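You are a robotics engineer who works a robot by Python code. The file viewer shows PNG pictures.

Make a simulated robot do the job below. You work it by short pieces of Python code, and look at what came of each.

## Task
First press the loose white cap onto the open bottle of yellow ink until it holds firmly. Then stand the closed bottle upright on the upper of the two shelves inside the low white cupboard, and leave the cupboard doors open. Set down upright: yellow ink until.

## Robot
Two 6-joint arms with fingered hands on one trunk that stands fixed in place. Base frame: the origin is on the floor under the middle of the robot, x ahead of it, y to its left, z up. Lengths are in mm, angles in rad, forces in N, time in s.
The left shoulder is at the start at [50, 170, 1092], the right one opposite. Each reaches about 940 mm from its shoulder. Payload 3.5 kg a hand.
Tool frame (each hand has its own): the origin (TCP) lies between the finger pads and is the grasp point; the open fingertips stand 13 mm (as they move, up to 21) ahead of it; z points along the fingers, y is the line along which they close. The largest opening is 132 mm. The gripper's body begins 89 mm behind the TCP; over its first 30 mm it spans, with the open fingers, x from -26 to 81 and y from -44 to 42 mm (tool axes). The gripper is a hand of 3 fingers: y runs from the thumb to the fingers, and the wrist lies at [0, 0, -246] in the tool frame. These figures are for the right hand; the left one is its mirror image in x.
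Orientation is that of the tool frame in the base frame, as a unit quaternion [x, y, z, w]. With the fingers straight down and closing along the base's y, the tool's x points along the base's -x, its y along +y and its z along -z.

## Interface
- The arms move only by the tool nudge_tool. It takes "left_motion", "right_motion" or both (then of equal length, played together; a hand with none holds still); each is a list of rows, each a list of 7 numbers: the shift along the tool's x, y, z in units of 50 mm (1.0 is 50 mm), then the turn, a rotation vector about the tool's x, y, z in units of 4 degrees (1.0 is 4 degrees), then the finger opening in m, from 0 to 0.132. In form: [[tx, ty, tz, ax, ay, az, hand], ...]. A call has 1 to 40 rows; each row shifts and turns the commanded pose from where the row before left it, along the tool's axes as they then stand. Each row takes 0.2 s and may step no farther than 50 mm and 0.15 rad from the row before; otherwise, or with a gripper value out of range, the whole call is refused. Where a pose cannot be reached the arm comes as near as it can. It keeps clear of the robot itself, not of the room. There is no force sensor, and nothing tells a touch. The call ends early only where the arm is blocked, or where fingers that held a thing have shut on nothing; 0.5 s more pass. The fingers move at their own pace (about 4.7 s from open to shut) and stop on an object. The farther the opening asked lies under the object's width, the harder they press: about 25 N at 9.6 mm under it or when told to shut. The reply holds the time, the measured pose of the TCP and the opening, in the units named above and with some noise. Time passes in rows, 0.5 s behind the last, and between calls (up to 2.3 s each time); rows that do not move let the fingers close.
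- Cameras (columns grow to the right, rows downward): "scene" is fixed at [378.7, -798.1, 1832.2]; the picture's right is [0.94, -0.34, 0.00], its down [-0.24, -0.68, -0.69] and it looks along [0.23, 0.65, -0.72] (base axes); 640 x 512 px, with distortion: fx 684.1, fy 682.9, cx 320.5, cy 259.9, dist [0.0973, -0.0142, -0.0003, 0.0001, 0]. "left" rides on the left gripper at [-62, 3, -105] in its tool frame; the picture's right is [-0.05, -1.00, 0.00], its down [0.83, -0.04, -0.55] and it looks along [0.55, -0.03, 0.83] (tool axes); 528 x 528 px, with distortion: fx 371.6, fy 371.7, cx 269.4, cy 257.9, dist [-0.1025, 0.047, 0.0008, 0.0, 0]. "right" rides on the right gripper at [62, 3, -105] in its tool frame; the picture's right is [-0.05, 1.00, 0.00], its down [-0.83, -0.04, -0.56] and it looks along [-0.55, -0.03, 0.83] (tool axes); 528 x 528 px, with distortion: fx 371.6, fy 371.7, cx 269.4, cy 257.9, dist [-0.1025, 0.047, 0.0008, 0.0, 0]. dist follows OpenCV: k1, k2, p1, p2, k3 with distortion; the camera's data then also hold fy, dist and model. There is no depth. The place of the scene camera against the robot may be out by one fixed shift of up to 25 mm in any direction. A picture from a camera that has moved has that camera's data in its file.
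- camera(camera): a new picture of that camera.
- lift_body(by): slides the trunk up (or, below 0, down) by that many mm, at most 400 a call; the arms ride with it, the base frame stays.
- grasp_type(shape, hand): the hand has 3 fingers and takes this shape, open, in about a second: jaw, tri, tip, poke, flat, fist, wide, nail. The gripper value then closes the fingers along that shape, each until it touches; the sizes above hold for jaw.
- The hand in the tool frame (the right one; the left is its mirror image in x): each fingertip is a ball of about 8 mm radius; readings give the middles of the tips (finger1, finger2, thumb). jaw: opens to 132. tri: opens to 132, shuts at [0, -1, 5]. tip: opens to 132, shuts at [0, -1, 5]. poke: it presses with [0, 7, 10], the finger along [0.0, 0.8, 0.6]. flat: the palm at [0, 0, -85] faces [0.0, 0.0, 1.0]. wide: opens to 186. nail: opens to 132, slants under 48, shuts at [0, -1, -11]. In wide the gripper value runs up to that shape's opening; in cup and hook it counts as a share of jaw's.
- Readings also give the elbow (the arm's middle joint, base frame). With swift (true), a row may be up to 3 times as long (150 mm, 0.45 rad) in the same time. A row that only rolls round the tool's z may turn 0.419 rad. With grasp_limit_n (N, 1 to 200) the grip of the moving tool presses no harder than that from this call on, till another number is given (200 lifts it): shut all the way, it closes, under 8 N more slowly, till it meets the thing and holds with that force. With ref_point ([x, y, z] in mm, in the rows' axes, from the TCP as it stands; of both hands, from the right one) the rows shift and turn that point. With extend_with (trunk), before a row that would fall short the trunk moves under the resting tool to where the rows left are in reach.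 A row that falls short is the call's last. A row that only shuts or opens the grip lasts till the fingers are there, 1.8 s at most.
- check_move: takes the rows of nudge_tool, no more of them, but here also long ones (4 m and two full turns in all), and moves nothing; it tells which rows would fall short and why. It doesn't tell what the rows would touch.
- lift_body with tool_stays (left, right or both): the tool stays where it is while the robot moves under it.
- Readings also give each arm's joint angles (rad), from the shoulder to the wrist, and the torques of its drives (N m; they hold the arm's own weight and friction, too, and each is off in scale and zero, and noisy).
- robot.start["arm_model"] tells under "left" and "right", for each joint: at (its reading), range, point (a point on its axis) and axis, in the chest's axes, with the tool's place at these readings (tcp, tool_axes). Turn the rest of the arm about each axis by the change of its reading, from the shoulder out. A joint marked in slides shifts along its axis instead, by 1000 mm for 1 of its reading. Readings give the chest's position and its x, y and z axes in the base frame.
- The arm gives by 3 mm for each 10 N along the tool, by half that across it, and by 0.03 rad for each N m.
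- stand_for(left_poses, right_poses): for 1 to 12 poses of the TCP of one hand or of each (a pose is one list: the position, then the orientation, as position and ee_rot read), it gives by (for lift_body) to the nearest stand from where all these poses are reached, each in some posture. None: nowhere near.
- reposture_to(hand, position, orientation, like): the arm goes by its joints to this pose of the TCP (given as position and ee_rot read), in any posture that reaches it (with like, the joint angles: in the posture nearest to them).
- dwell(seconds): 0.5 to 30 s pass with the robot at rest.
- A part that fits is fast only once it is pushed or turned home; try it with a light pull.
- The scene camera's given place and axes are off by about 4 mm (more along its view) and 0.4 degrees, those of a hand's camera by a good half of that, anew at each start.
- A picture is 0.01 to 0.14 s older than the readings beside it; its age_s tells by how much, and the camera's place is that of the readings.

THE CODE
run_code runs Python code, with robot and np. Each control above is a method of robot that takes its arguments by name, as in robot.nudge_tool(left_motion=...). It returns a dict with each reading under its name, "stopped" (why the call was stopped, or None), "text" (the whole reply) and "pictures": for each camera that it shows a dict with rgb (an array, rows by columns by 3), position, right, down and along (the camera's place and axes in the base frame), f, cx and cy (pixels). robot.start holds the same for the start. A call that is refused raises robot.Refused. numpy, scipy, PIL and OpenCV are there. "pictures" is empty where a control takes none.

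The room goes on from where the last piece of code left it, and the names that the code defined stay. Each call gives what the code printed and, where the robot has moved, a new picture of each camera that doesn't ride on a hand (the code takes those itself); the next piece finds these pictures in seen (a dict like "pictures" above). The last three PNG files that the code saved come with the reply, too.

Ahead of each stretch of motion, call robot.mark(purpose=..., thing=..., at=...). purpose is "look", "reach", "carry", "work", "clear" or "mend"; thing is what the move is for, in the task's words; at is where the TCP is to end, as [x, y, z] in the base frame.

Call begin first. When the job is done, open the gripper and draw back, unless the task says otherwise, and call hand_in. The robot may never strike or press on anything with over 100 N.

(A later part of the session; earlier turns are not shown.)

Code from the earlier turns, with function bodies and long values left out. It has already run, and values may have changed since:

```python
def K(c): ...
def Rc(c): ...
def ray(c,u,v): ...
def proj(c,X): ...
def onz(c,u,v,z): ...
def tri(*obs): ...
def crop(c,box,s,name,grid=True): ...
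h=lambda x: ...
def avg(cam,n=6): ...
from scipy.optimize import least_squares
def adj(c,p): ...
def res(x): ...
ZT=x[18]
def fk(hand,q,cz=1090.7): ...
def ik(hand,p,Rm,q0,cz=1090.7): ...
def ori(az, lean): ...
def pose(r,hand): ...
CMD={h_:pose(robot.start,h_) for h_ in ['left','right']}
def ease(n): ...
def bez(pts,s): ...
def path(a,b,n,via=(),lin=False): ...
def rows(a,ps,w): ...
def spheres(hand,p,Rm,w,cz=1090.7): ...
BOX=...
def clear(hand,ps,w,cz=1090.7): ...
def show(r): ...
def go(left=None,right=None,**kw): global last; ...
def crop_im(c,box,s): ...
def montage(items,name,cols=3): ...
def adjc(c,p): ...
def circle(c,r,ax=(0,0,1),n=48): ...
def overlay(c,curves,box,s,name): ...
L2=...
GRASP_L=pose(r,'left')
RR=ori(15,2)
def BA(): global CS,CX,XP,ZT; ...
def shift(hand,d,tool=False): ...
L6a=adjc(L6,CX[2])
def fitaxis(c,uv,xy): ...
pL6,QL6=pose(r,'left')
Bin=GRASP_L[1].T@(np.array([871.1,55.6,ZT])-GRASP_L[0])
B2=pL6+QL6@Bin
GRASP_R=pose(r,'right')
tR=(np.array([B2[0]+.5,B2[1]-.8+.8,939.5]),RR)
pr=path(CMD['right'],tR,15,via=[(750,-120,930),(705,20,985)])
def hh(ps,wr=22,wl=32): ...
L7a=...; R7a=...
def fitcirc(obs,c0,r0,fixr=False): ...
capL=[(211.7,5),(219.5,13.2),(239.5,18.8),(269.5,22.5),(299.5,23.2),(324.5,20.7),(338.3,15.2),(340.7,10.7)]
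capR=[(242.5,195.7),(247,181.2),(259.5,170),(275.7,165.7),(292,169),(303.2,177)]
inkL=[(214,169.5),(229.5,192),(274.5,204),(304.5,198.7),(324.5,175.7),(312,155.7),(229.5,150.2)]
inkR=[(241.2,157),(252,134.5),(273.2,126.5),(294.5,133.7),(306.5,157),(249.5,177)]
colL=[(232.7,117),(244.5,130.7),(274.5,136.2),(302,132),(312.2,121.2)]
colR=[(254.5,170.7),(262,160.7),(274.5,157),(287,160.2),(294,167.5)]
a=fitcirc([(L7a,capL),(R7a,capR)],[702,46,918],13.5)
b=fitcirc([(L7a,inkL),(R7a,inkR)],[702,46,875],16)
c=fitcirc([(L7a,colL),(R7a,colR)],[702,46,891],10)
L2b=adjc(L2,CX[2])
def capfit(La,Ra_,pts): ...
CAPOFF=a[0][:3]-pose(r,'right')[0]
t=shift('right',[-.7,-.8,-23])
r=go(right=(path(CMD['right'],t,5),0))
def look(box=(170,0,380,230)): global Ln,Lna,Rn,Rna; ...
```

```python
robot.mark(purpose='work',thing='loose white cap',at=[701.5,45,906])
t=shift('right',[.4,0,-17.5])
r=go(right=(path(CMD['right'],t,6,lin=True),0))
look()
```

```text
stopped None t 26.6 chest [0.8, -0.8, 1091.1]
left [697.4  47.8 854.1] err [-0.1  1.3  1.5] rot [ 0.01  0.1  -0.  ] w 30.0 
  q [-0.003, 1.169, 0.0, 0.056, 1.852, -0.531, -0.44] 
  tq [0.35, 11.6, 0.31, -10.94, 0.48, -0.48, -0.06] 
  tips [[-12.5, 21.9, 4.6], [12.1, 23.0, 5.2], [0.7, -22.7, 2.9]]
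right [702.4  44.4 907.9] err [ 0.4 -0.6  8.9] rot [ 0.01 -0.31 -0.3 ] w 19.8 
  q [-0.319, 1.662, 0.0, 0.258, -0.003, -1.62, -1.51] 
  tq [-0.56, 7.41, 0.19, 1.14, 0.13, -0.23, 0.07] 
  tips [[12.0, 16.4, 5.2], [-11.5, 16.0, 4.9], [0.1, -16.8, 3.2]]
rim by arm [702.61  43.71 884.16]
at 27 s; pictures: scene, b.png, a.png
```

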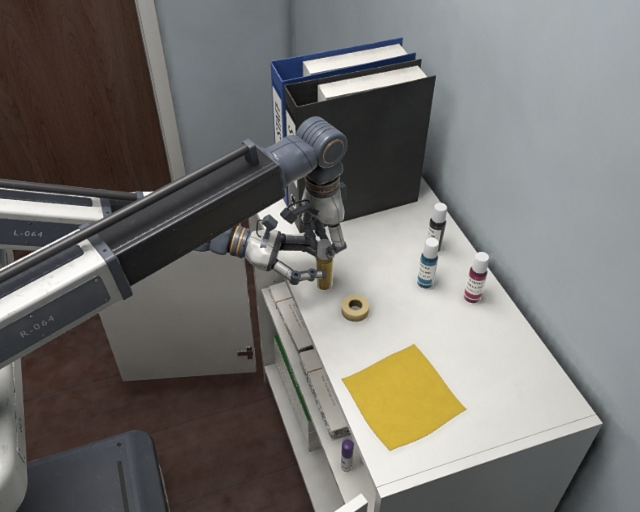

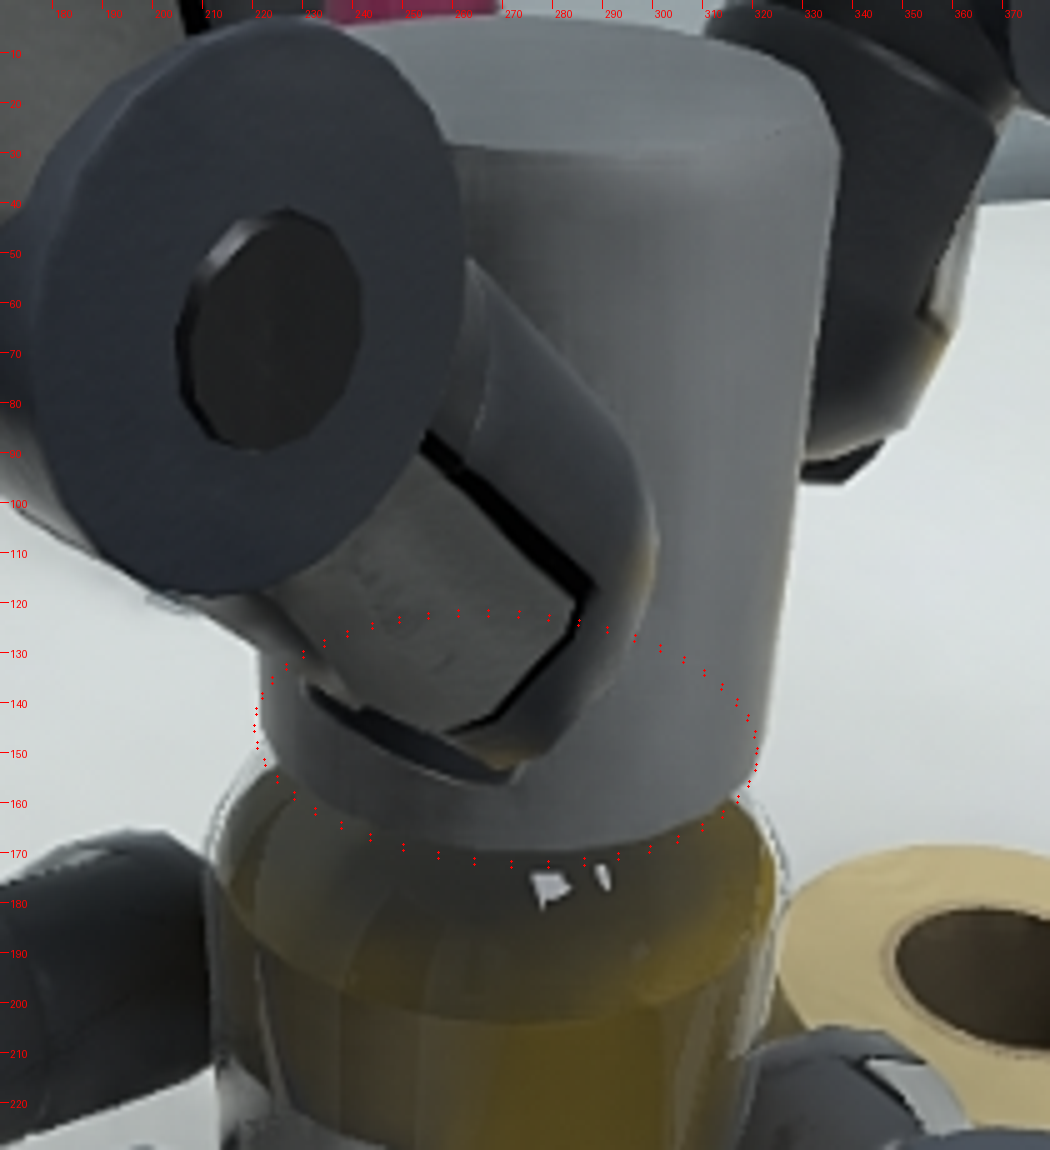

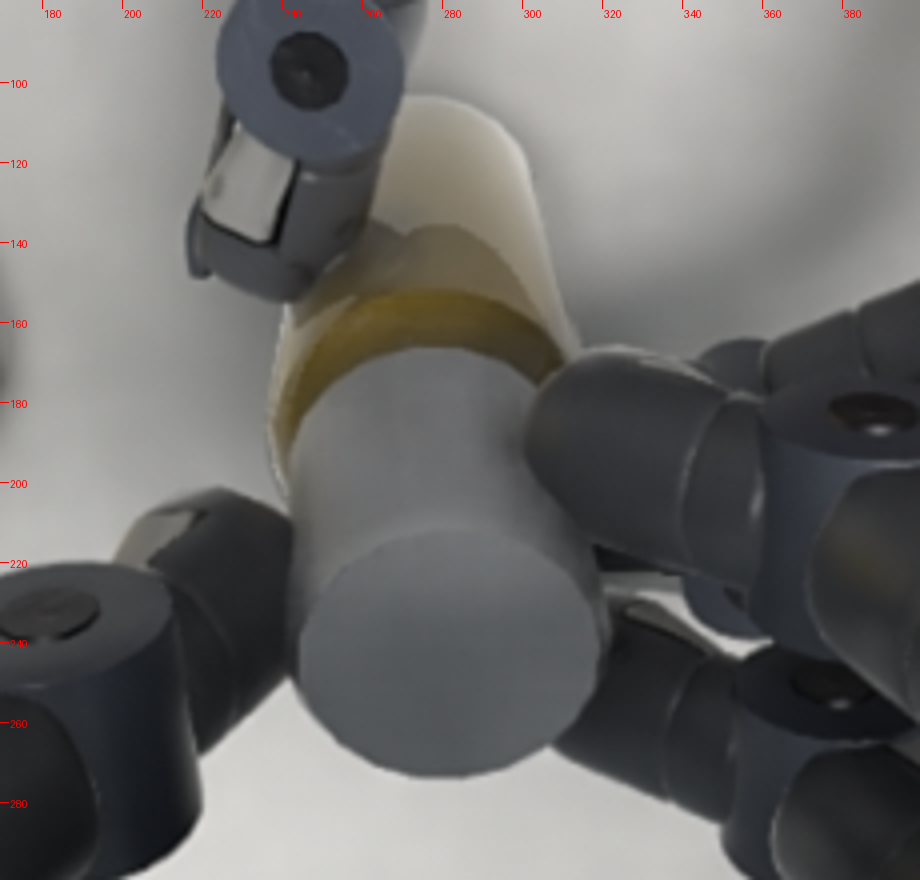

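```python
Lp1=Ln
t=shift('right',[0,0,-7.5])
r=go(right=(path(CMD['right'],t,3,lin=True),0))
look()
```

```text
stopped None t 27.3 chest [0.6, -0.2, 1091.7]
left [697.2  47.8 854.2] err [-0.3  1.3  1.6] rot [-0.04 -0.05 -0.01] w 29.7 
  q [-0.003, 1.169, 0.0, 0.056, 1.854, -0.529, -0.442] 
  tq [-0.34, 12.04, 0.3, -12.56, 0.63, -0.85, -0.08] 
  tips [[-12.5, 21.9, 4.6], [12.1, 23.0, 5.2], [0.7, -22.7, 2.9]]
right [703.1  44.5 904.7] err [ 1.1 -0.5 13.2] rot [ 0.16 -0.52 -0.28] w 20.7 
  q [-0.319, 1.658, 0.0, 0.258, -0.003, -1.614, -1.508] 
  tq [-1.7, -1.95, 0.17, -0.05, 0.24, -0.31, 0.1] 
  tips [[12.5, 16.1, 4.0], [-12.1, 14.6, 4.5], [0.1, -16.8, 3.2]]
rim by arm [703.31  43.81 880.96]
at 27 s; pictures: scene, b.png, a.png
```

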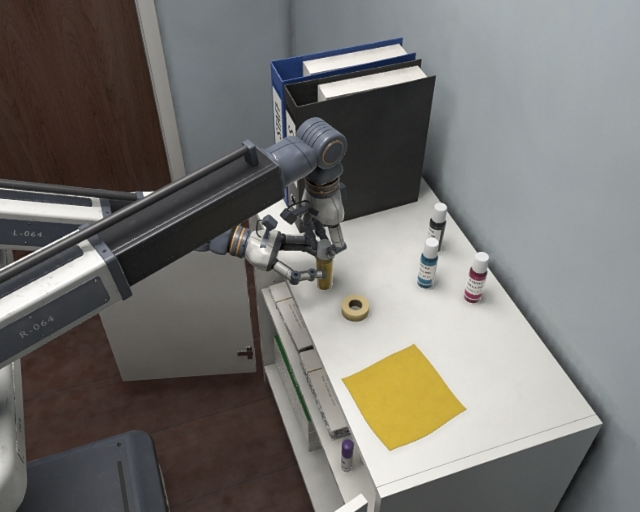

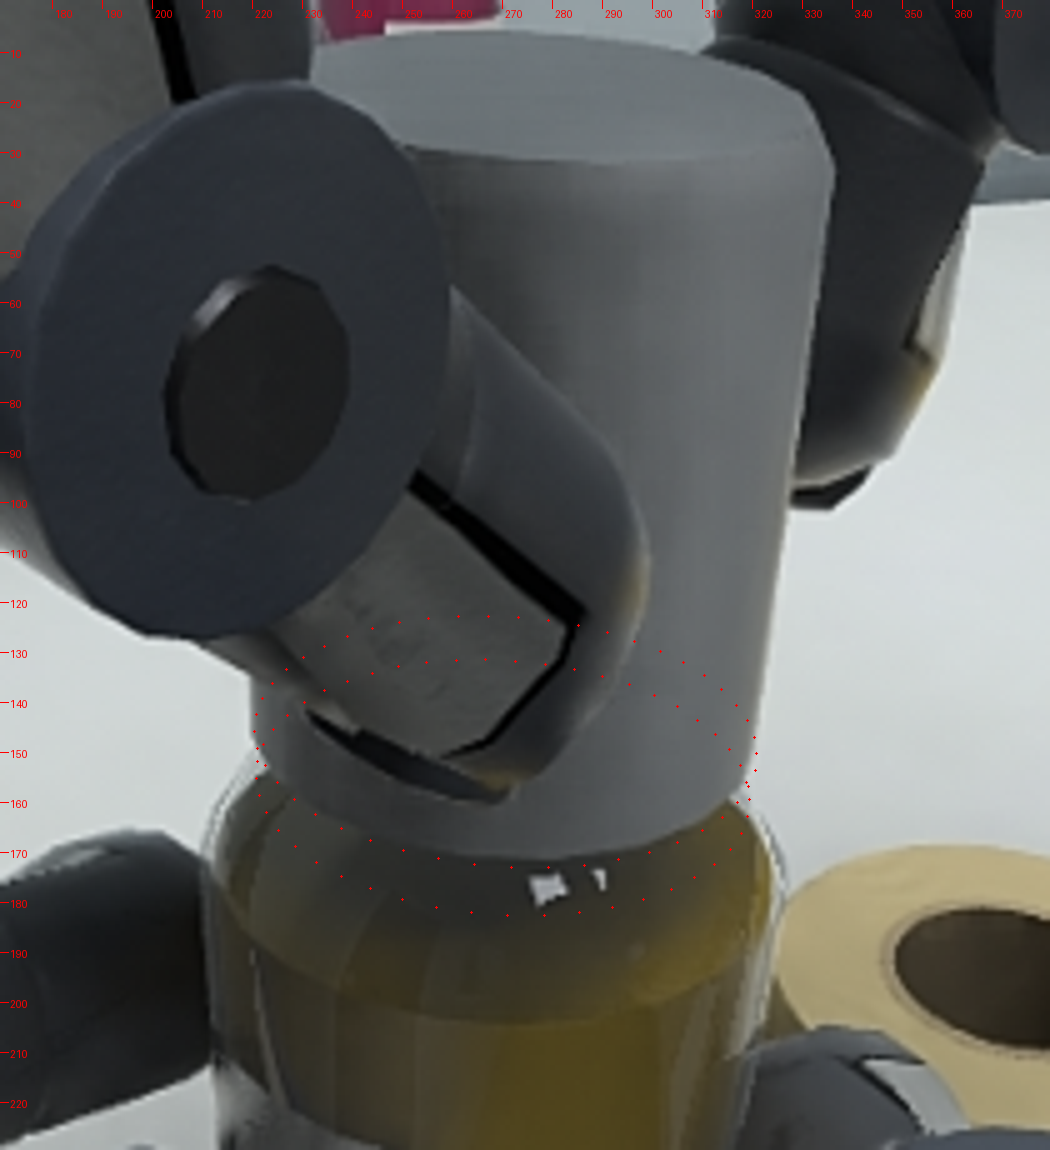

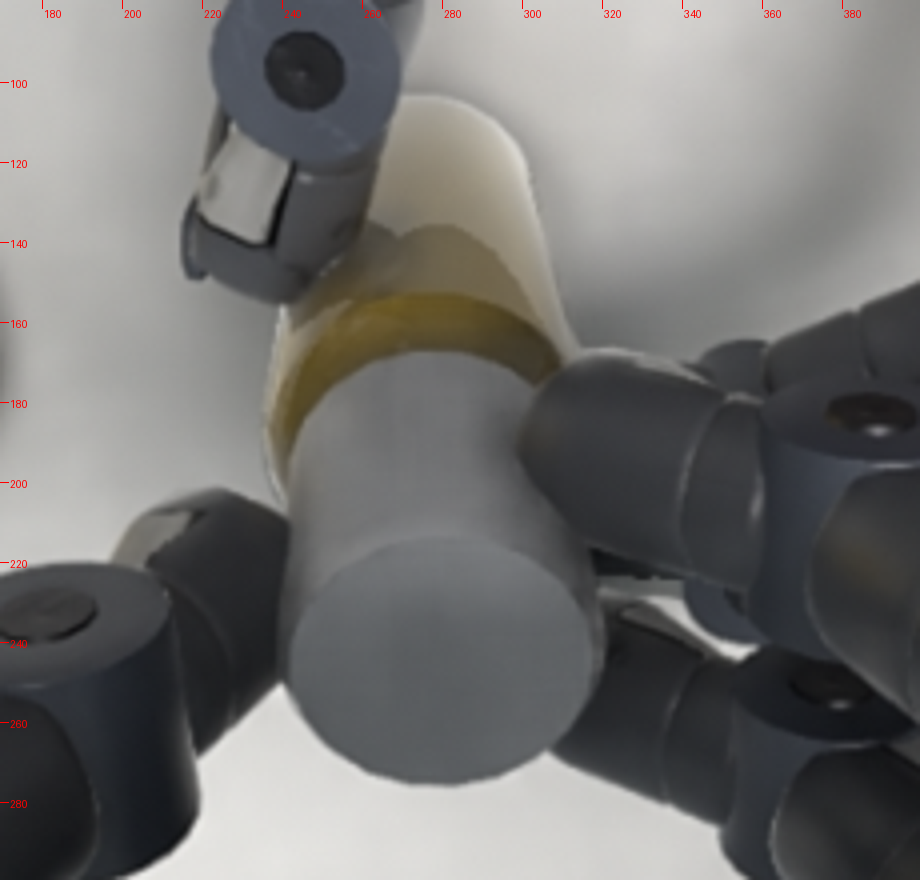

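```python
Lp2=Ln
robot.mark(purpose='work',thing='white cap (light pull to check)',at=[702,45,910])
t=shift('right',[0,0,19])
r=go(right=(path(CMD['right'],t,6),0))
look()
```

```text
stopped None t 28.9 chest [2.4, -0.2, 1091.8]
left [697.6  48.2 855.9] err [0.1 1.7 3.3] rot [-0.16 -0.18 -0.08] w 29.7 
  q [-0.005, 1.173, 0.0, 0.054, 1.852, -0.531, -0.438] 
  tq [1.34, 7.7, 0.36, -6.78, -0.11, 0.69, -0.05] 
  tips [[-12.5, 21.9, 4.6], [12.1, 23.0, 5.2], [0.7, -22.7, 2.9]]
right [700.5  43.9 909.4] err [-1.5 -1.1 -1.1] rot [-0.   -0.19 -0.3 ] w 20.0 
  q [-0.318, 1.669, 0.0, 0.258, -0.002, -1.63, -1.51] 
  tq [-0.16, 19.15, -0.17, 0.95, -0.3, -0.44, 0.04] 
  tips [[12.3, 16.2, 5.8], [-11.9, 15.8, 5.1], [0.1, -16.8, 3.2]]
rim by arm [700.71  43.21 885.66]
at 29 s; pictures: scene, b.png, a.png
```

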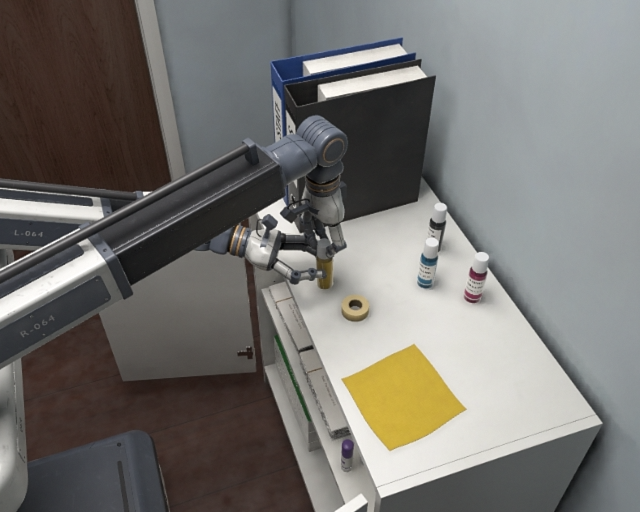

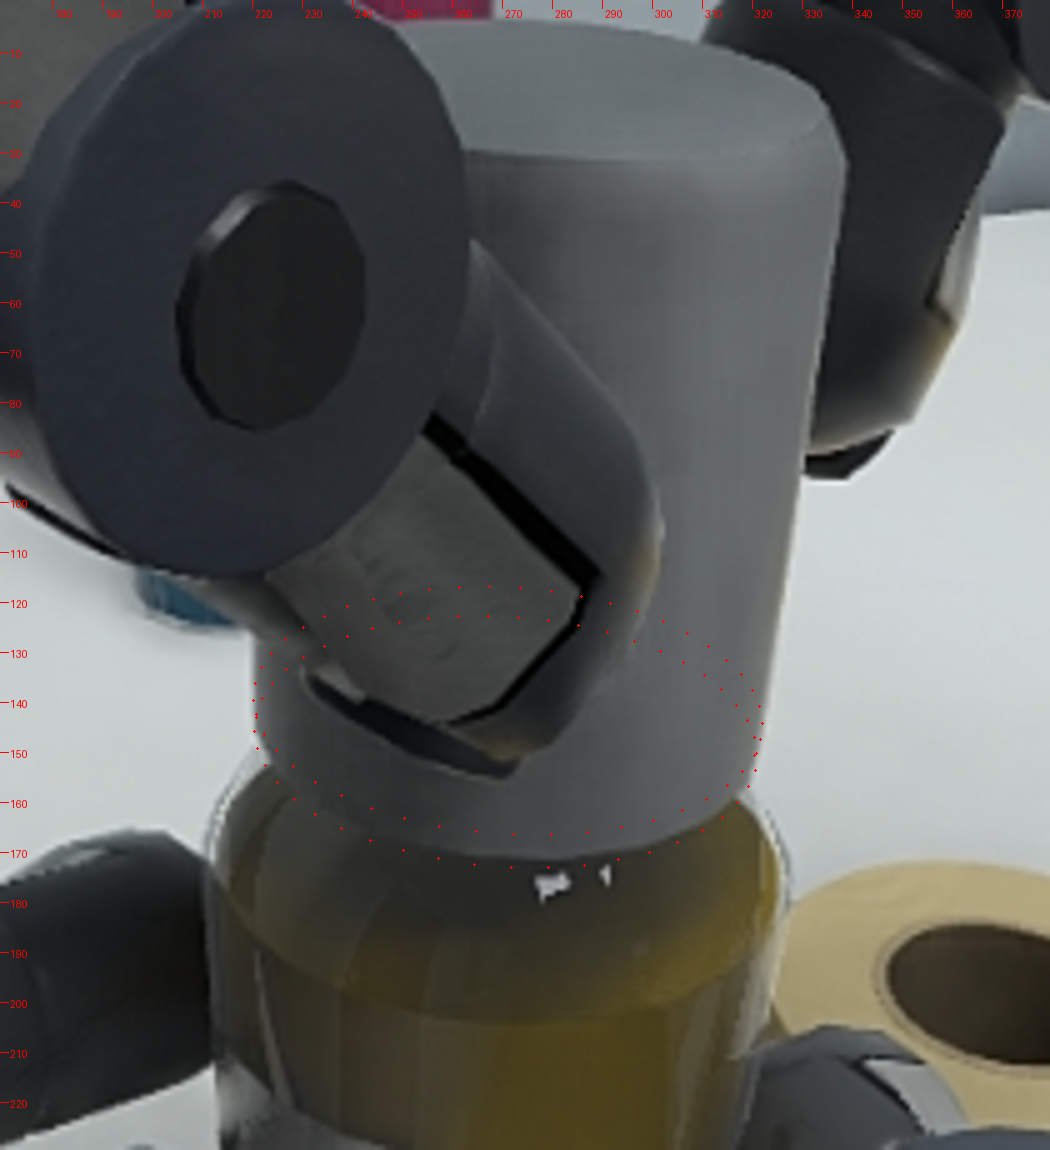

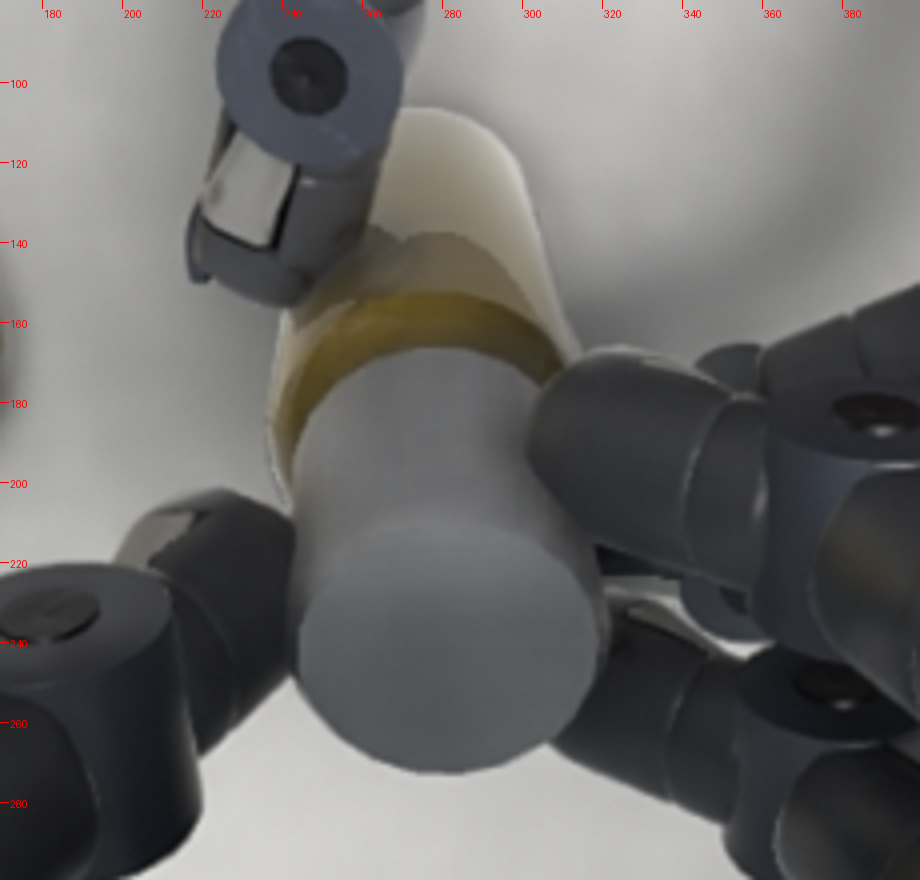

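```python
S2=CS['S'];R2=CS['R']
for n,a_,b_ in [('purple top',(347.3,444.5),(350.5,119.5)),('purple bot',(345.5,467),(342.5,108)),('paper',(329.5,431),(381,104.5)),('paper2',(298.5,352),(500.5,101.5)),('box',(308.5,451),(407,76.5))]:
    print(n,tri((S2,*a_),(R2,*b_)))
for z in (430,440,450): print('shelf',onz(R2,232,97,z),onz(R2,400,89.5,z),onz(S2,344,503,z),onz(S2,261,289,z))
park=(np.array([560,-350,1050.]),ori(15,2))
pr=path(CMD['right'],park,17,via=[CMD['right'][0]+[0,0,130],(660,-110,1050)])
print(hh([CMD['right']],40),hh(pr,40),[p.round().tolist() for p,_ in pr[:6]])
q=np.array(r['right_joint angles'])
for p,Q in pr: q=ik('right',p,Q,q)
print(q)
c=robot.check_move(right_motion=rows(CMD['right'],[CMD['right']]+pr,40)); print(c['text'])
```

```text
purple top (array([ 676.8, -169.1,  540.3]), [0.2, 0.2])
purple bot (array([ 678.5, -164.3,  434.4]), [0.9, 0.9])
paper (array([ 661.3, -107.6,  501.6]), [0.6, 0.6])
paper2 (array([664.4, 115.9, 495.4]), [0.0, 0.0])
box (array([674.1,  79.8,  76.5]), [1.1, 1.1])
shelf [ 648.541 -378.846  430.   ] [649.526 -52.492 430.   ] [ 646.811 -235.355  430.   ] [648.379 393.782 430.   ]
shelf [ 646.86  -377.853  440.   ] [647.831 -55.785 440.   ] [ 644.939 -239.476  440.   ] [646.496 385.154 440.   ]
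shelf [ 645.178 -376.859  450.   ] [646.137 -59.079 450.   ] [ 643.067 -243.596  450.   ] [644.612 376.526 450.   ]
(12, 0, 0, 4) (21, 0, 0, 4) [[702.0, 45.0, 921.0], [701.0, 43.0, 935.0], [700.0, 39.0, 951.0], [698.0, 31.0, 968.0], [695.0, 19.0, 984.0], [689.0, 3.0, 1000.0]]
[ 0.348  1.936  0.     0.151  0.021 -1.908 -2.174]
every row is in reach
right fingertips at the last pose, as now bent (base frame): [[544.0, -338.0, 1046.0], [567.0, -332.0, 1047.0], [564.0, -368.0, 1048.0]]
at 29 s; pictures: scene
```

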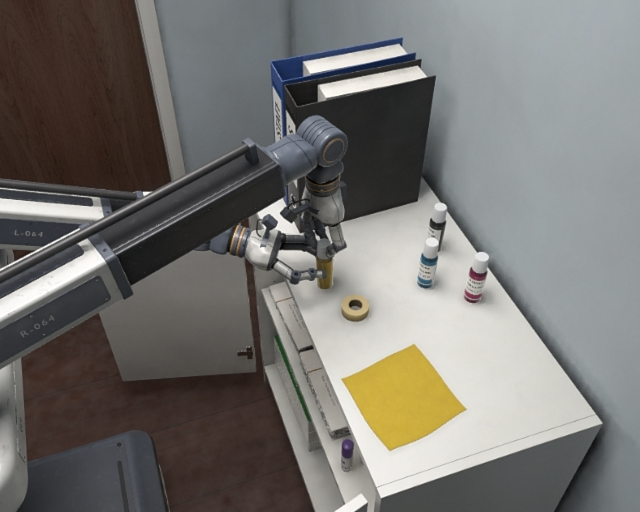

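```python
robot.mark(purpose='clear',thing='white cap',at=park[0].tolist())
r=go(right=([CMD['right']]+pr,42))
L8=avg('left',4);R8=avg('right',6);S8=avg('scene',6)
crop(L8,(0,0,528,528),2,'a.png');crop(R8,(0,0,528,528),2,'b.png');crop(S8,(240,200,500,512),4,'c.png')
```

```text
stopped None t 34.4 chest [-0.6, -0.0, 1091.9]
left [697.3  48.5 854.7] err [-0.2  2.   2.1] rot [-0.02  0.02  0.01] w 29.7 
  q [-0.003, 1.171, 0.0, 0.056, 1.85, -0.531, -0.44] 
  tq [0.31, 11.45, 0.3, -10.12, 0.43, -0.29, -0.04] 
  tips [[-12.5, 21.9, 4.6], [12.1, 23.0, 5.2], [0.7, -22.7, 2.9]]
right [ 557.4 -350.  1052.8] err [-2.6  0.   2.8] rot [-0.   -0.19 -0.3 ] w 42.7 
  q [0.351, 1.944, 0.0, 0.15, 0.023, -1.913, -2.171] 
  tq [-1.23, 11.05, -0.68, 7.91, -0.01, -0.14, 0.06] 
  tips [[11.6, 28.8, 5.0], [-12.1, 28.6, 4.5], [0.3, -30.1, 4.0]]
at 34 s; pictures: scene, a.png, b.png, c.png
```

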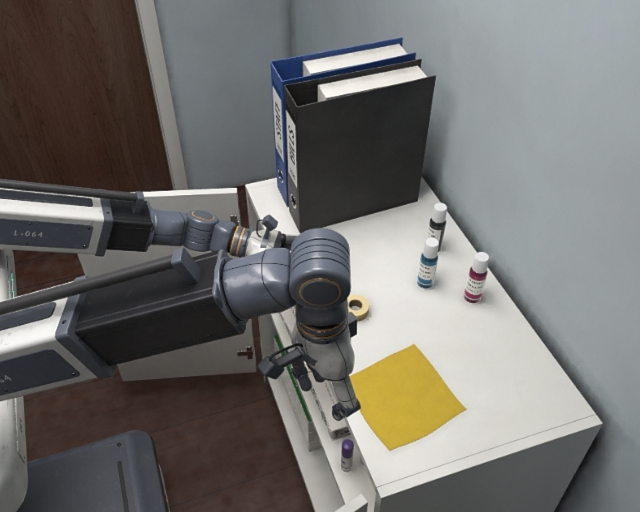

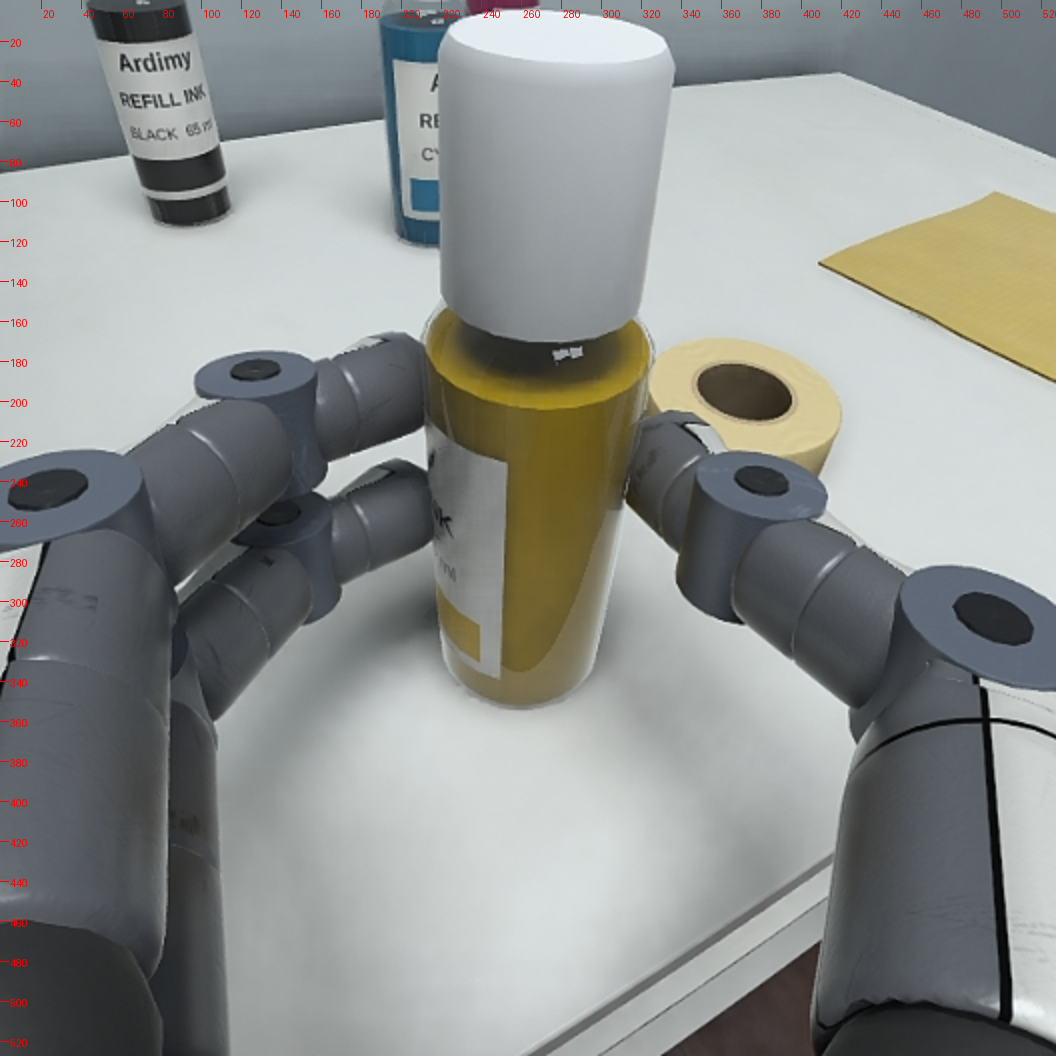

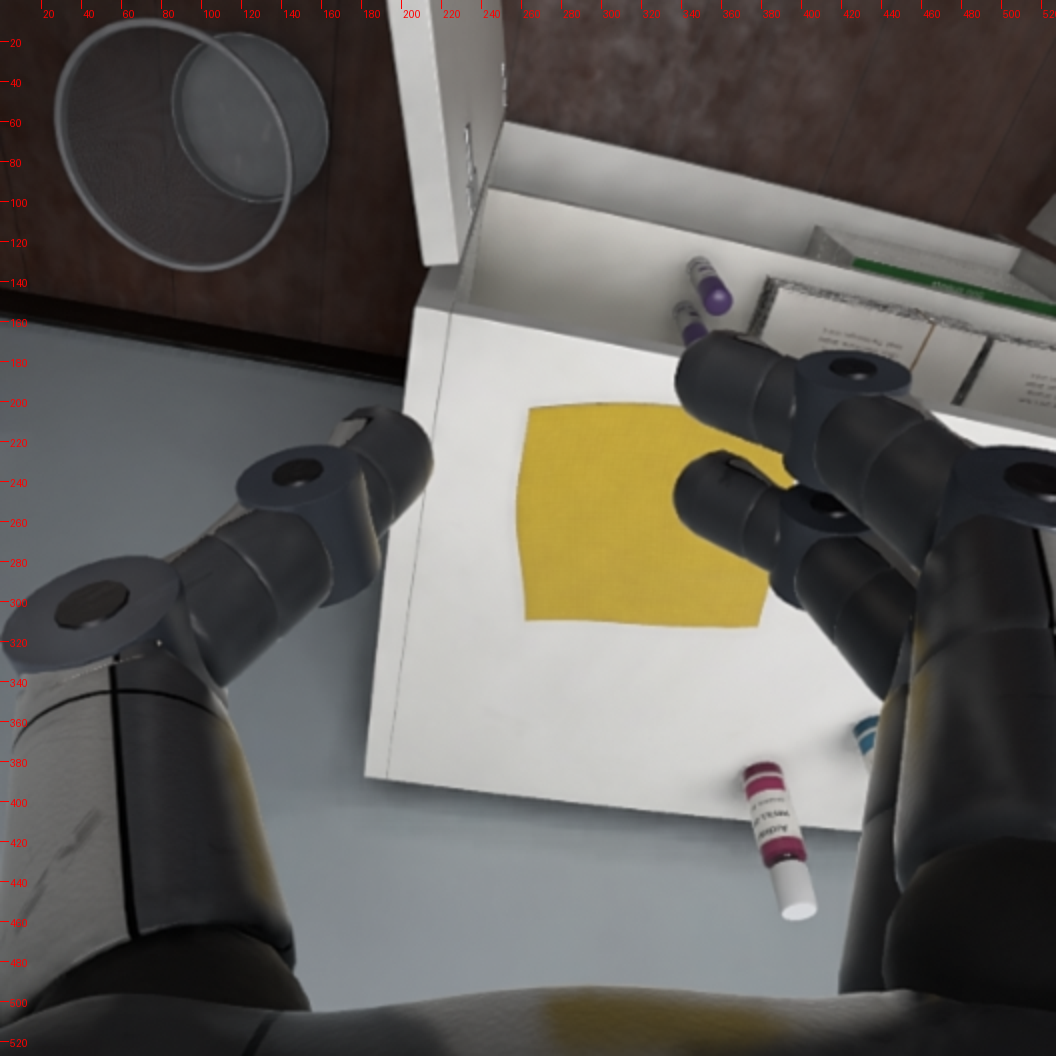

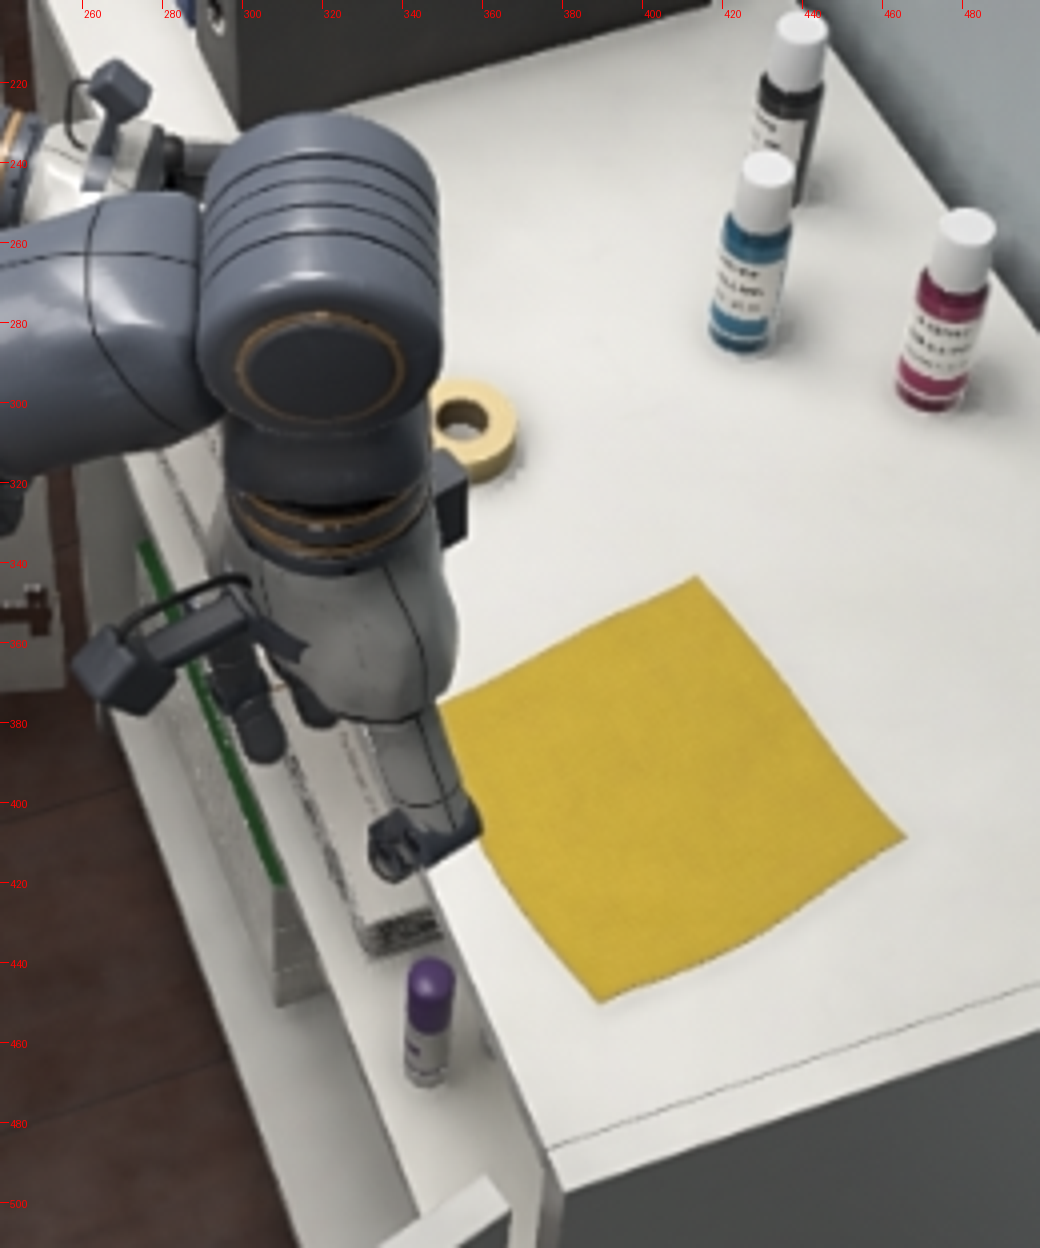

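```python
from scipy.interpolate import CubicSpline
cz=r['chest position'][2]
W=np.array([CMD['left'][0],(694,25,893),(668,-105,915),(605,-205,895),(574,-232,820),(570,-235,690)],float)
s_=np.r_[0,np.cumsum(np.linalg.norm(np.diff(W,axis=0),axis=1))]; s_/=s_[-1]; cs_=CubicSpline(s_,W,bc_type='natural')
sh=np.array([50,170,cz]); n=30; ss=ease(n)
def poseA(s,amp,s0): return cs_(s),ori(-30+5*s,78-amp*np.exp(-((s-s0)/.16)**2)*min(1,s/.1))
def dev(s,amp,s0):
    p,Q=poseA(s,amp,s0); d=p-246*Q[:,2]-sh; return (Q.T@(d/np.linalg.norm(d)))[:2]
so=least_squares(lambda x:dev(x[1],x[0],x[1]),[3,.4]); amp,s0=so.x; print(so.x)
for n in range(24,33):
    ss=ease(n); i=np.searchsorted(ss,s0); print(n,round((s0-ss[i-1])/(ss[i]-ss[i-1]),2),end=' | ')
print()
BOX['shelf']=((646,-380,415),(1036,400,438))
def mk(n): return [poseA(s,amp,s0) for s in ease(n)]
pl=mk(27)
q=np.array(r['left_joint angles'])
for p,Q in pl: q=ik('left',p,Q,q,cz); print(p.round(),q)
print(clear('left',pl,32))
sr=spheres('right',*CMD['right'],42)
print(min((round(np.linalg.norm(a-b)-ra-rb),i,j,k) for i,(p,Q) in enumerate(pl) for j,(a,ra) in enumerate(spheres('left',p,Q,32)) for k,(b,rb) in enumerate(sr)))
print(robot.check_move(left_motion=rows(CMD['left'],pl,0))['text'])
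for p in [(570,-235,520),(700,-292,488)]: print(ik('left',np.array(p),ori(-25,78),q,cz-170))
```

```text
[2.704 0.429]
24 0.72 | 25 0.16 | 26 0.61 | 27 0.06 | 28 0.5 | 29 0.95 | 30 0.39 | 31 0.84 | 32 0.29 | 
[697.  43. 860.] [-0.015  1.177  0.     0.054  1.847 -0.517 -0.43 ]
[696.  39. 871.] [-0.026  1.197  0.     0.049  1.824 -0.5   -0.398]
[695.  33. 882.] [-0.041  1.219  0.     0.044  1.796 -0.48  -0.36 ]
[694.  25. 894.] [-0.061  1.242  0.     0.039  1.768 -0.453 -0.32 ]
[693.  13. 903.] [-0.09   1.262  0.     0.035  1.745 -0.42  -0.285]
[691.  -3. 910.] [-0.128  1.278  0.     0.033  1.733 -0.378 -0.258]
[688. -22. 915.] [-0.174  1.289  0.     0.032  1.729 -0.328 -0.241]
[684. -44. 917.] [-0.228  1.296  0.     0.032  1.731 -0.271 -0.228]
[679. -69. 916.] [-0.289  1.301  0.     0.032  1.73  -0.207 -0.211]
[672. -95. 915.] [-0.353  1.306  0.     0.033  1.714 -0.139 -0.179]
[ 662. -120.  915.] [-0.418  1.31   0.     0.034  1.671 -0.071 -0.118]
[ 649. -145.  914.] [-0.483  1.311  0.     0.033  2.049 -0.004 -0.479]
[ 635. -167.  913.] [-0.545  1.305  0.     0.033  1.38   0.062  0.207]
[ 621. -187.  907.] [-0.603  1.287  0.     0.033  1.269  0.127  0.334]
[ 607. -203.  897.] [-0.654  1.259  0.     0.034  1.162  0.191  0.458]
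[ 595. -215.  881.] [-0.696  1.219  0.     0.039  1.064  0.253  0.571]
[ 586. -223.  860.] [-0.728  1.172  0.     0.045  0.984  0.31   0.668]
[ 578. -229.  837.] [-0.752  1.125  0.     0.053  0.919  0.36   0.747]
[ 573. -233.  814.] [-0.769  1.08   0.     0.063  0.868  0.404  0.812]
[ 570. -235.  792.] [-0.78   1.04   0.     0.073  0.827  0.44   0.865]
[ 568. -236.  772.] [-0.786  1.005  0.     0.084  0.792  0.47   0.91 ]
[ 568. -237.  753.] [-0.789  0.975  0.     0.094  0.761  0.496  0.948]
[ 568. -236.  736.] [-0.79   0.948  0.     0.104  0.735  0.517  0.98 ]
[ 568. -236.  721.] [-0.79   0.926  0.     0.113  0.714  0.536  1.006]
[ 569. -236.  708.] [-0.79   0.907  0.     0.121  0.697  0.551  1.028]
[ 570. -235.  698.] [-0.789  0.892  0.     0.128  0.684  0.563  1.044]
[ 570. -235.  690.] [-0.789  0.882  0.     0.133  0.674  0.571  1.056]
{'top': (37, 0, 3), 'tape': (46, 0, 2)}
(138, 15, 11, 0)
left hand would fall short: row 19, 20, 21, 22, 23, 24, 25, 26, 27 (row 19: the arm would meet the robot's body; short by 5.0 mm and 0.0 rad; the last pose is in reach with the trunk moved by -150.0 mm; with extend_with the robot looks for a place from which the rows are in reach)
left fingertips at the last pose, as now bent (base frame): [[585.0, -217.0, 702.0], [580.0, -215.0, 679.0], [562.0, -256.0, 691.0]]
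[-0.789  0.882  0.     0.133  0.674  0.571  1.056]
[-0.696  0.971  0.     0.26   0.607  0.455  1.069]
at 34 s; pictures: scene
```

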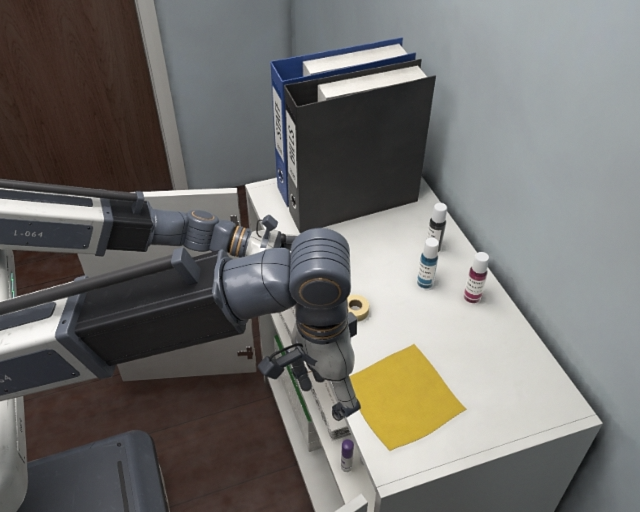

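```python
def ok(ps): 
    t=robot.check_move(left_motion=rows(CMD['left'],ps,0))['text']; return t.split('\n')[0]
import re
for q1 in [-.45,-.55,-.6,-.65,-.7,-.75]:
    q2s=np.arange(1.25,.68,-.025)
    ps=[fk('left',[q1,q2,0,.15,1.5,-.5,0],cz) for q2 in q2s]
    t=ok(ps); m=re.search(r'\(row (\d+): ([^;]*)',t)
    print(q1,(round(q2s[int(m.group(1))-1],3),m.group(2)) if m else t)
for az in (-25,-30,-35,-40):
  for dz in (-200,-260):
    Q=ori(az,78); f=np.array([698,-298,488.]); hz=np.r_[Q[:2,2],0]
    print(az,dz,ik('left',f,Q,q,cz+dz),ik('left',f-hz*140+[0,0,60],Q,q,cz+dz))
```

```text
-0.45 (np.float64(0.95), "the arm would meet the robot's body")
-0.55 (np.float64(0.975), "the arm would meet the robot's body")
-0.6 (np.float64(1.0), "the arm would meet the robot's body")
-0.65 (np.float64(1.025), "the arm would meet the robot's body")
-0.7 (np.float64(1.05), "the arm would meet the robot's body")
-0.75 (np.float64(1.075), "the arm would meet the robot's body")
-25 -200 [-0.706  1.01   0.     0.246  0.677  0.429  0.997] [-0.791  0.975  0.     0.104  0.782  0.503  0.932]
-25 -260 [-0.706  1.09   0.     0.216  0.805  0.37   0.858] [-0.791  1.076  0.     0.073  0.932  0.436  0.763]
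-30 -200 [-0.67   1.007  0.     0.242  0.396  0.378  1.232] [-0.717  0.965  0.     0.096  0.464  0.432  1.185]
-30 -260 [-0.67   1.087  0.     0.212  0.493  0.306  1.129] [-0.717  1.067  0.     0.065  0.59   0.344  1.05 ]
-35 -200 [-0.632  1.005  0.     0.241  0.06   0.356  1.52 ] [-0.639  0.961  0.     0.093  0.071  0.4    1.512]
-35 -260 [-0.632  1.086  0.     0.211  0.076  0.276  1.502] [-0.639  1.064  0.     0.062  0.094  0.298  1.488]
-40 -200 [-0.595  1.006  0.     0.241 -0.286  0.367  1.817] [-0.561  0.963  0.     0.095 -0.337  0.416  1.853]
-40 -260 [-0.595  1.086  0.     0.211 -0.361  0.291  1.896] [-0.561  1.065  0.     0.063 -0.437  0.322  1.96 ]
at 34 s; pictures: scene
```

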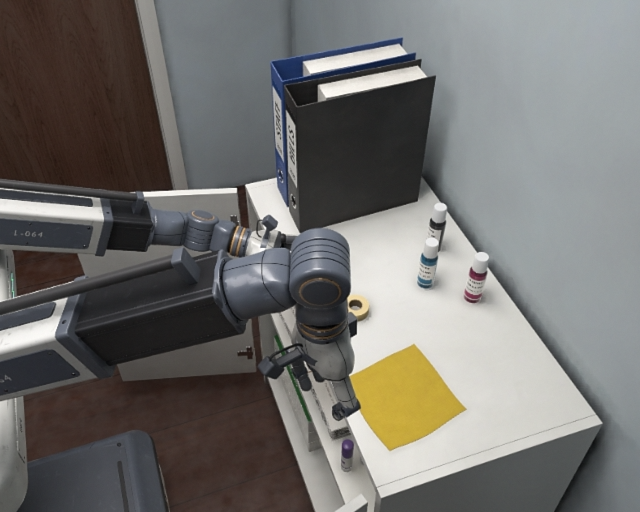

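```python
W=np.array([CMD['left'][0],(694,25,890),(668,-100,910),(604,-198,885),(577,-223,828)],float)
s_=np.r_[0,np.cumsum(np.linalg.norm(np.diff(W,axis=0),axis=1))]; s_/=s_[-1]; cs_=CubicSpline(s_,W,bc_type='natural')
def poseA(s,amp,s0): return cs_(s),ori(-30-2*s+5*np.sin(np.pi*s)**2,78-amp*np.exp(-((s-s0)/.22)**2)*np.sin(np.pi*min(s,1)))
so=least_squares(lambda x:dev(x[1],x[0],x[1]),[3,.55]); amp,s0=so.x; print(so.x,so.cost)
fr={}
for n in range(19,25):
    ss=ease(n); i=np.searchsorted(ss,s0); fr[n]=round((s0-ss[i-1])/(ss[i]-ss[i-1]),2)
print(fr); n=min(fr,key=lambda k:min(abs(fr[k]-.27),abs(fr[k]-.73)))
pl=mk(n); q=np.array(r['left_joint angles'])
for p,Q in pl: q=ik('left',p,Q,q,cz); print(p.round(),q)
park2=(np.array([585,-348,1150.]),ori(15,12)); pr=path(CMD['right'],park2,n)
print(ik('right',*park2,r['right_joint angles'],cz))
print(clear('left',pl,32), min(np.linalg.norm((p+Q@Bin)-np.clip(p+Q@Bin,(617,-400,780),(1036,400,801))) for p,Q in pl[4:]))
print(robot.check_move(left_motion=rows(CMD['left'],pl,0),right_motion=rows(CMD['right'],pr,42))['text'])
QF=ori(-32,78); print(ok(pl+path(pl[-1],(np.array([698,-298,485+285.]),QF),8)))
print(clear('left',[(pl[-1][0]-[0,0,d],QF) for d in range(0,290,10)],32,cz-285))
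```

```text
[3.263 0.557] 2.187060567124098e-29
{19: np.float64(0.33), 20: np.float64(0.87), 21: np.float64(0.41), 22: np.float64(0.96), 23: np.float64(0.5), 24: np.float64(0.04)}
[697.  43. 861.] [-0.015  1.178  0.     0.054  1.844 -0.518 -0.428]
[696.  37. 872.] [-0.028  1.199  0.     0.049  1.819 -0.5   -0.393]
[695.  30. 884.] [-0.048  1.224  0.     0.043  1.792 -0.472 -0.353]
[693.  18. 896.] [-0.078  1.247  0.     0.038  1.772 -0.432 -0.317]
[691.   2. 905.] [-0.121  1.265  0.     0.033  1.766 -0.378 -0.293]
[688. -18. 910.] [-0.176  1.279  0.     0.031  1.774 -0.309 -0.281]
[684. -42. 912.] [-0.24   1.288  0.     0.03   1.785 -0.23  -0.272]
[678. -68. 912.] [-0.308  1.296  0.     0.031  1.775 -0.15  -0.242]
[670. -95. 910.] [-0.376  1.302  0.     0.032  1.711 -0.076 -0.16 ]
[ 659. -121.  909.] [-0.44   1.303  0.     0.032  1.629 -0.016 -0.062]
[ 645. -144.  907.] [-0.496  1.297  0.     0.032  1.176  0.031  0.403]
[ 632. -165.  904.] [-0.544  1.281  0.     0.031  0.959  0.073  0.628]
[ 618. -182.  898.] [-0.584  1.257  0.     0.031  0.783  0.113  0.811]
[ 607. -195.  888.] [-0.615  1.229  0.     0.032  0.658  0.151  0.94 ]
[ 597. -205.  875.] [-0.638  1.197  0.     0.034  0.566  0.186  1.035]
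[ 590. -212.  861.] [-0.655  1.165  0.     0.038  0.506  0.219  1.099]
[ 584. -217.  847.] [-0.669  1.137  0.     0.042  0.474  0.248  1.134]
[ 580. -220.  836.] [-0.68   1.113  0.     0.046  0.461  0.273  1.151]
[ 577. -223.  828.] [-0.689  1.097  0.     0.049  0.459  0.29   1.156]
[ 0.375  2.089  0.     0.181  0.132 -1.918 -2.152]
{'top': (35, 18, 0), 'tape': (46, 0, 2)} 23.708944300011066
every row is in reach
left fingertips at the last pose, as now bent (base frame): [[594.0, -207.0, 840.0], [590.0, -204.0, 817.0], [566.0, -243.0, 829.0]]
right fingertips at the last pose, as now bent (base frame): [[567.0, -324.0, 1144.0], [590.0, -318.0, 1149.0], [593.0, -378.0, 1147.0]]
every row is in reach
{'top': (28, 4, 1), 'spray': (58, 28, 1)}
at 34 s; pictures: scene
```

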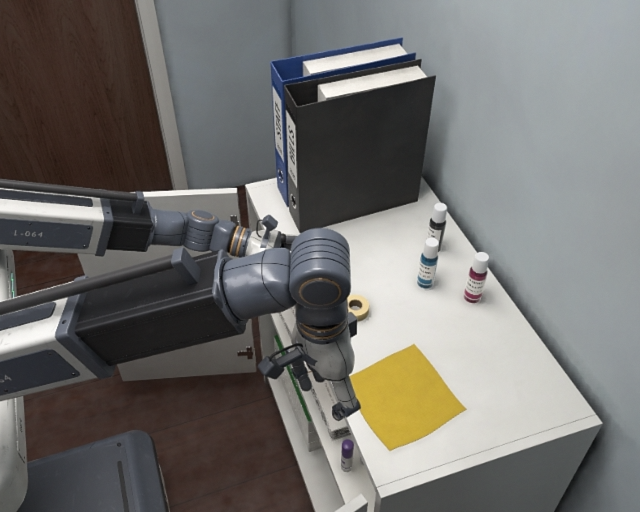

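```python
best=[]
for k in (0,2,4):
    def poseA(s,amp,s0,k=k): return cs_(s),ori(-30-2*s+k*np.sin(np.pi*s*s)**2,78-amp*np.exp(-((s-s0)/.25)**2)*np.sin(np.pi*min(s,1)))
    amp,s0=least_squares(lambda x:dev(x[1],x[0],x[1]),[3,.6]).x
    for n in (18,19,20,21):
        pl=mk(n); q=np.array(r['left_joint angles']); qs=[]
        for p,Q in pl: q=ik('left',p,Q,q,cz); qs.append(q)
        qs=np.array(qs); print(k,n,round(amp,1),round(s0,2),np.abs(qs[:,5]).min().round(3),np.abs(np.diff(qs[:,4])).max().round(2),qs[:,3].min().round(3)); best.append((k,n,pl,qs))
```

```text
0 18 5.4 0.72 0.007 0.43 0.03
0 19 5.4 0.72 0.012 0.4 0.03
0 20 5.4 0.72 0.023 0.32 0.03
0 21 5.4 0.72 0.007 0.42 0.03
2 18 4.0 0.65 0.008 0.5 0.03
2 19 4.0 0.65 0.016 0.37 0.03
2 20 4.0 0.65 0.02 0.34 0.03
2 21 4.0 0.65 0.003 1.05 0.03
4 18 3.5 0.61 0.036 0.25 0.031
4 19 3.5 0.61 0.002 1.06 0.031
4 20 3.5 0.61 0.028 0.25 0.031
4 21 3.5 0.61 0.013 0.33 0.031
at 34 s; pictures: none, as the robot has not moved
```

```python
k,n,pl,qs=[b for b in best if b[:2]==(4,18)][0]; print(qs[7:14])
pr=path(CMD['right'],park2,n)
c=robot.check_move(left_motion=rows(CMD['left'],pl,0),right_motion=rows(CMD['right'],pr,42))['text']; print(c)
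if 'every row is in reach' in c:
    robot.mark(purpose='carry',thing='closed bottle of yellow ink',at=[698,-298,490])
    r=go(left=(pl,0),right=(pr,42))
    L9=avg('left',6);R9=avg('right',6)
    crop(L9,(0,0,528,528),2,'a.png');crop(R9,(0,0,528,528),2,'b.png')
```

```text
[[-0.305  1.298  0.     0.034  1.67  -0.208 -0.153]
 [-0.38   1.303  0.     0.034  1.604 -0.122 -0.066]
 [-0.455  1.303  0.     0.032  1.522 -0.036  0.039]
 [-0.524  1.293  0.     0.031  1.27   0.043  0.313]
 [-0.581  1.273  0.     0.031  1.133  0.109  0.465]
 [-0.622  1.244  0.     0.032  0.964  0.158  0.644]
 [-0.647  1.209  0.     0.034  0.781  0.192  0.83 ]]
every row is in reach
left fingertips at the last pose, as now bent (base frame): [[594.0, -207.0, 840.0], [590.0, -204.0, 817.0], [566.0, -242.0, 829.0]]
right fingertips at the last pose, as now bent (base frame): [[567.0, -323.0, 1144.0], [589.0, -317.0, 1149.0], [593.0, -377.0, 1147.0]]
stopped None t 38.6 chest [-0.7, -0.4, 1091.9]
left [ 573.4 -222.2  831.4] err [-3.6  0.8  3.4] rot [0.27 0.25 0.04] w 29.4 
  q [-0.691, 1.107, 0.0, 0.044, 0.487, 0.279, 1.127] 
  tq [0.73, 11.84, 0.27, -12.03, -0.14, 1.16, -0.1] 
  tips [[-12.5, 21.9, 4.6], [12.1, 23.0, 5.2], [0.7, -23.1, 4.1]]
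right [ 584.4 -349.7 1151.8] err [-0.6 -1.7  1.8] rot [-0.05 -0.16  0.01] w 42.7 
  q [0.377, 2.096, 0.0, 0.182, 0.133, -1.922, -2.154] 
  tq [-0.68, 10.94, -0.26, 11.49, 0.14, 0.0, 0.0] 
  tips [[11.6, 28.8, 5.0], [-12.1, 28.6, 4.5], [0.3, -30.1, 4.0]]
at 39 s; pictures: scene, a.png, b.png
```

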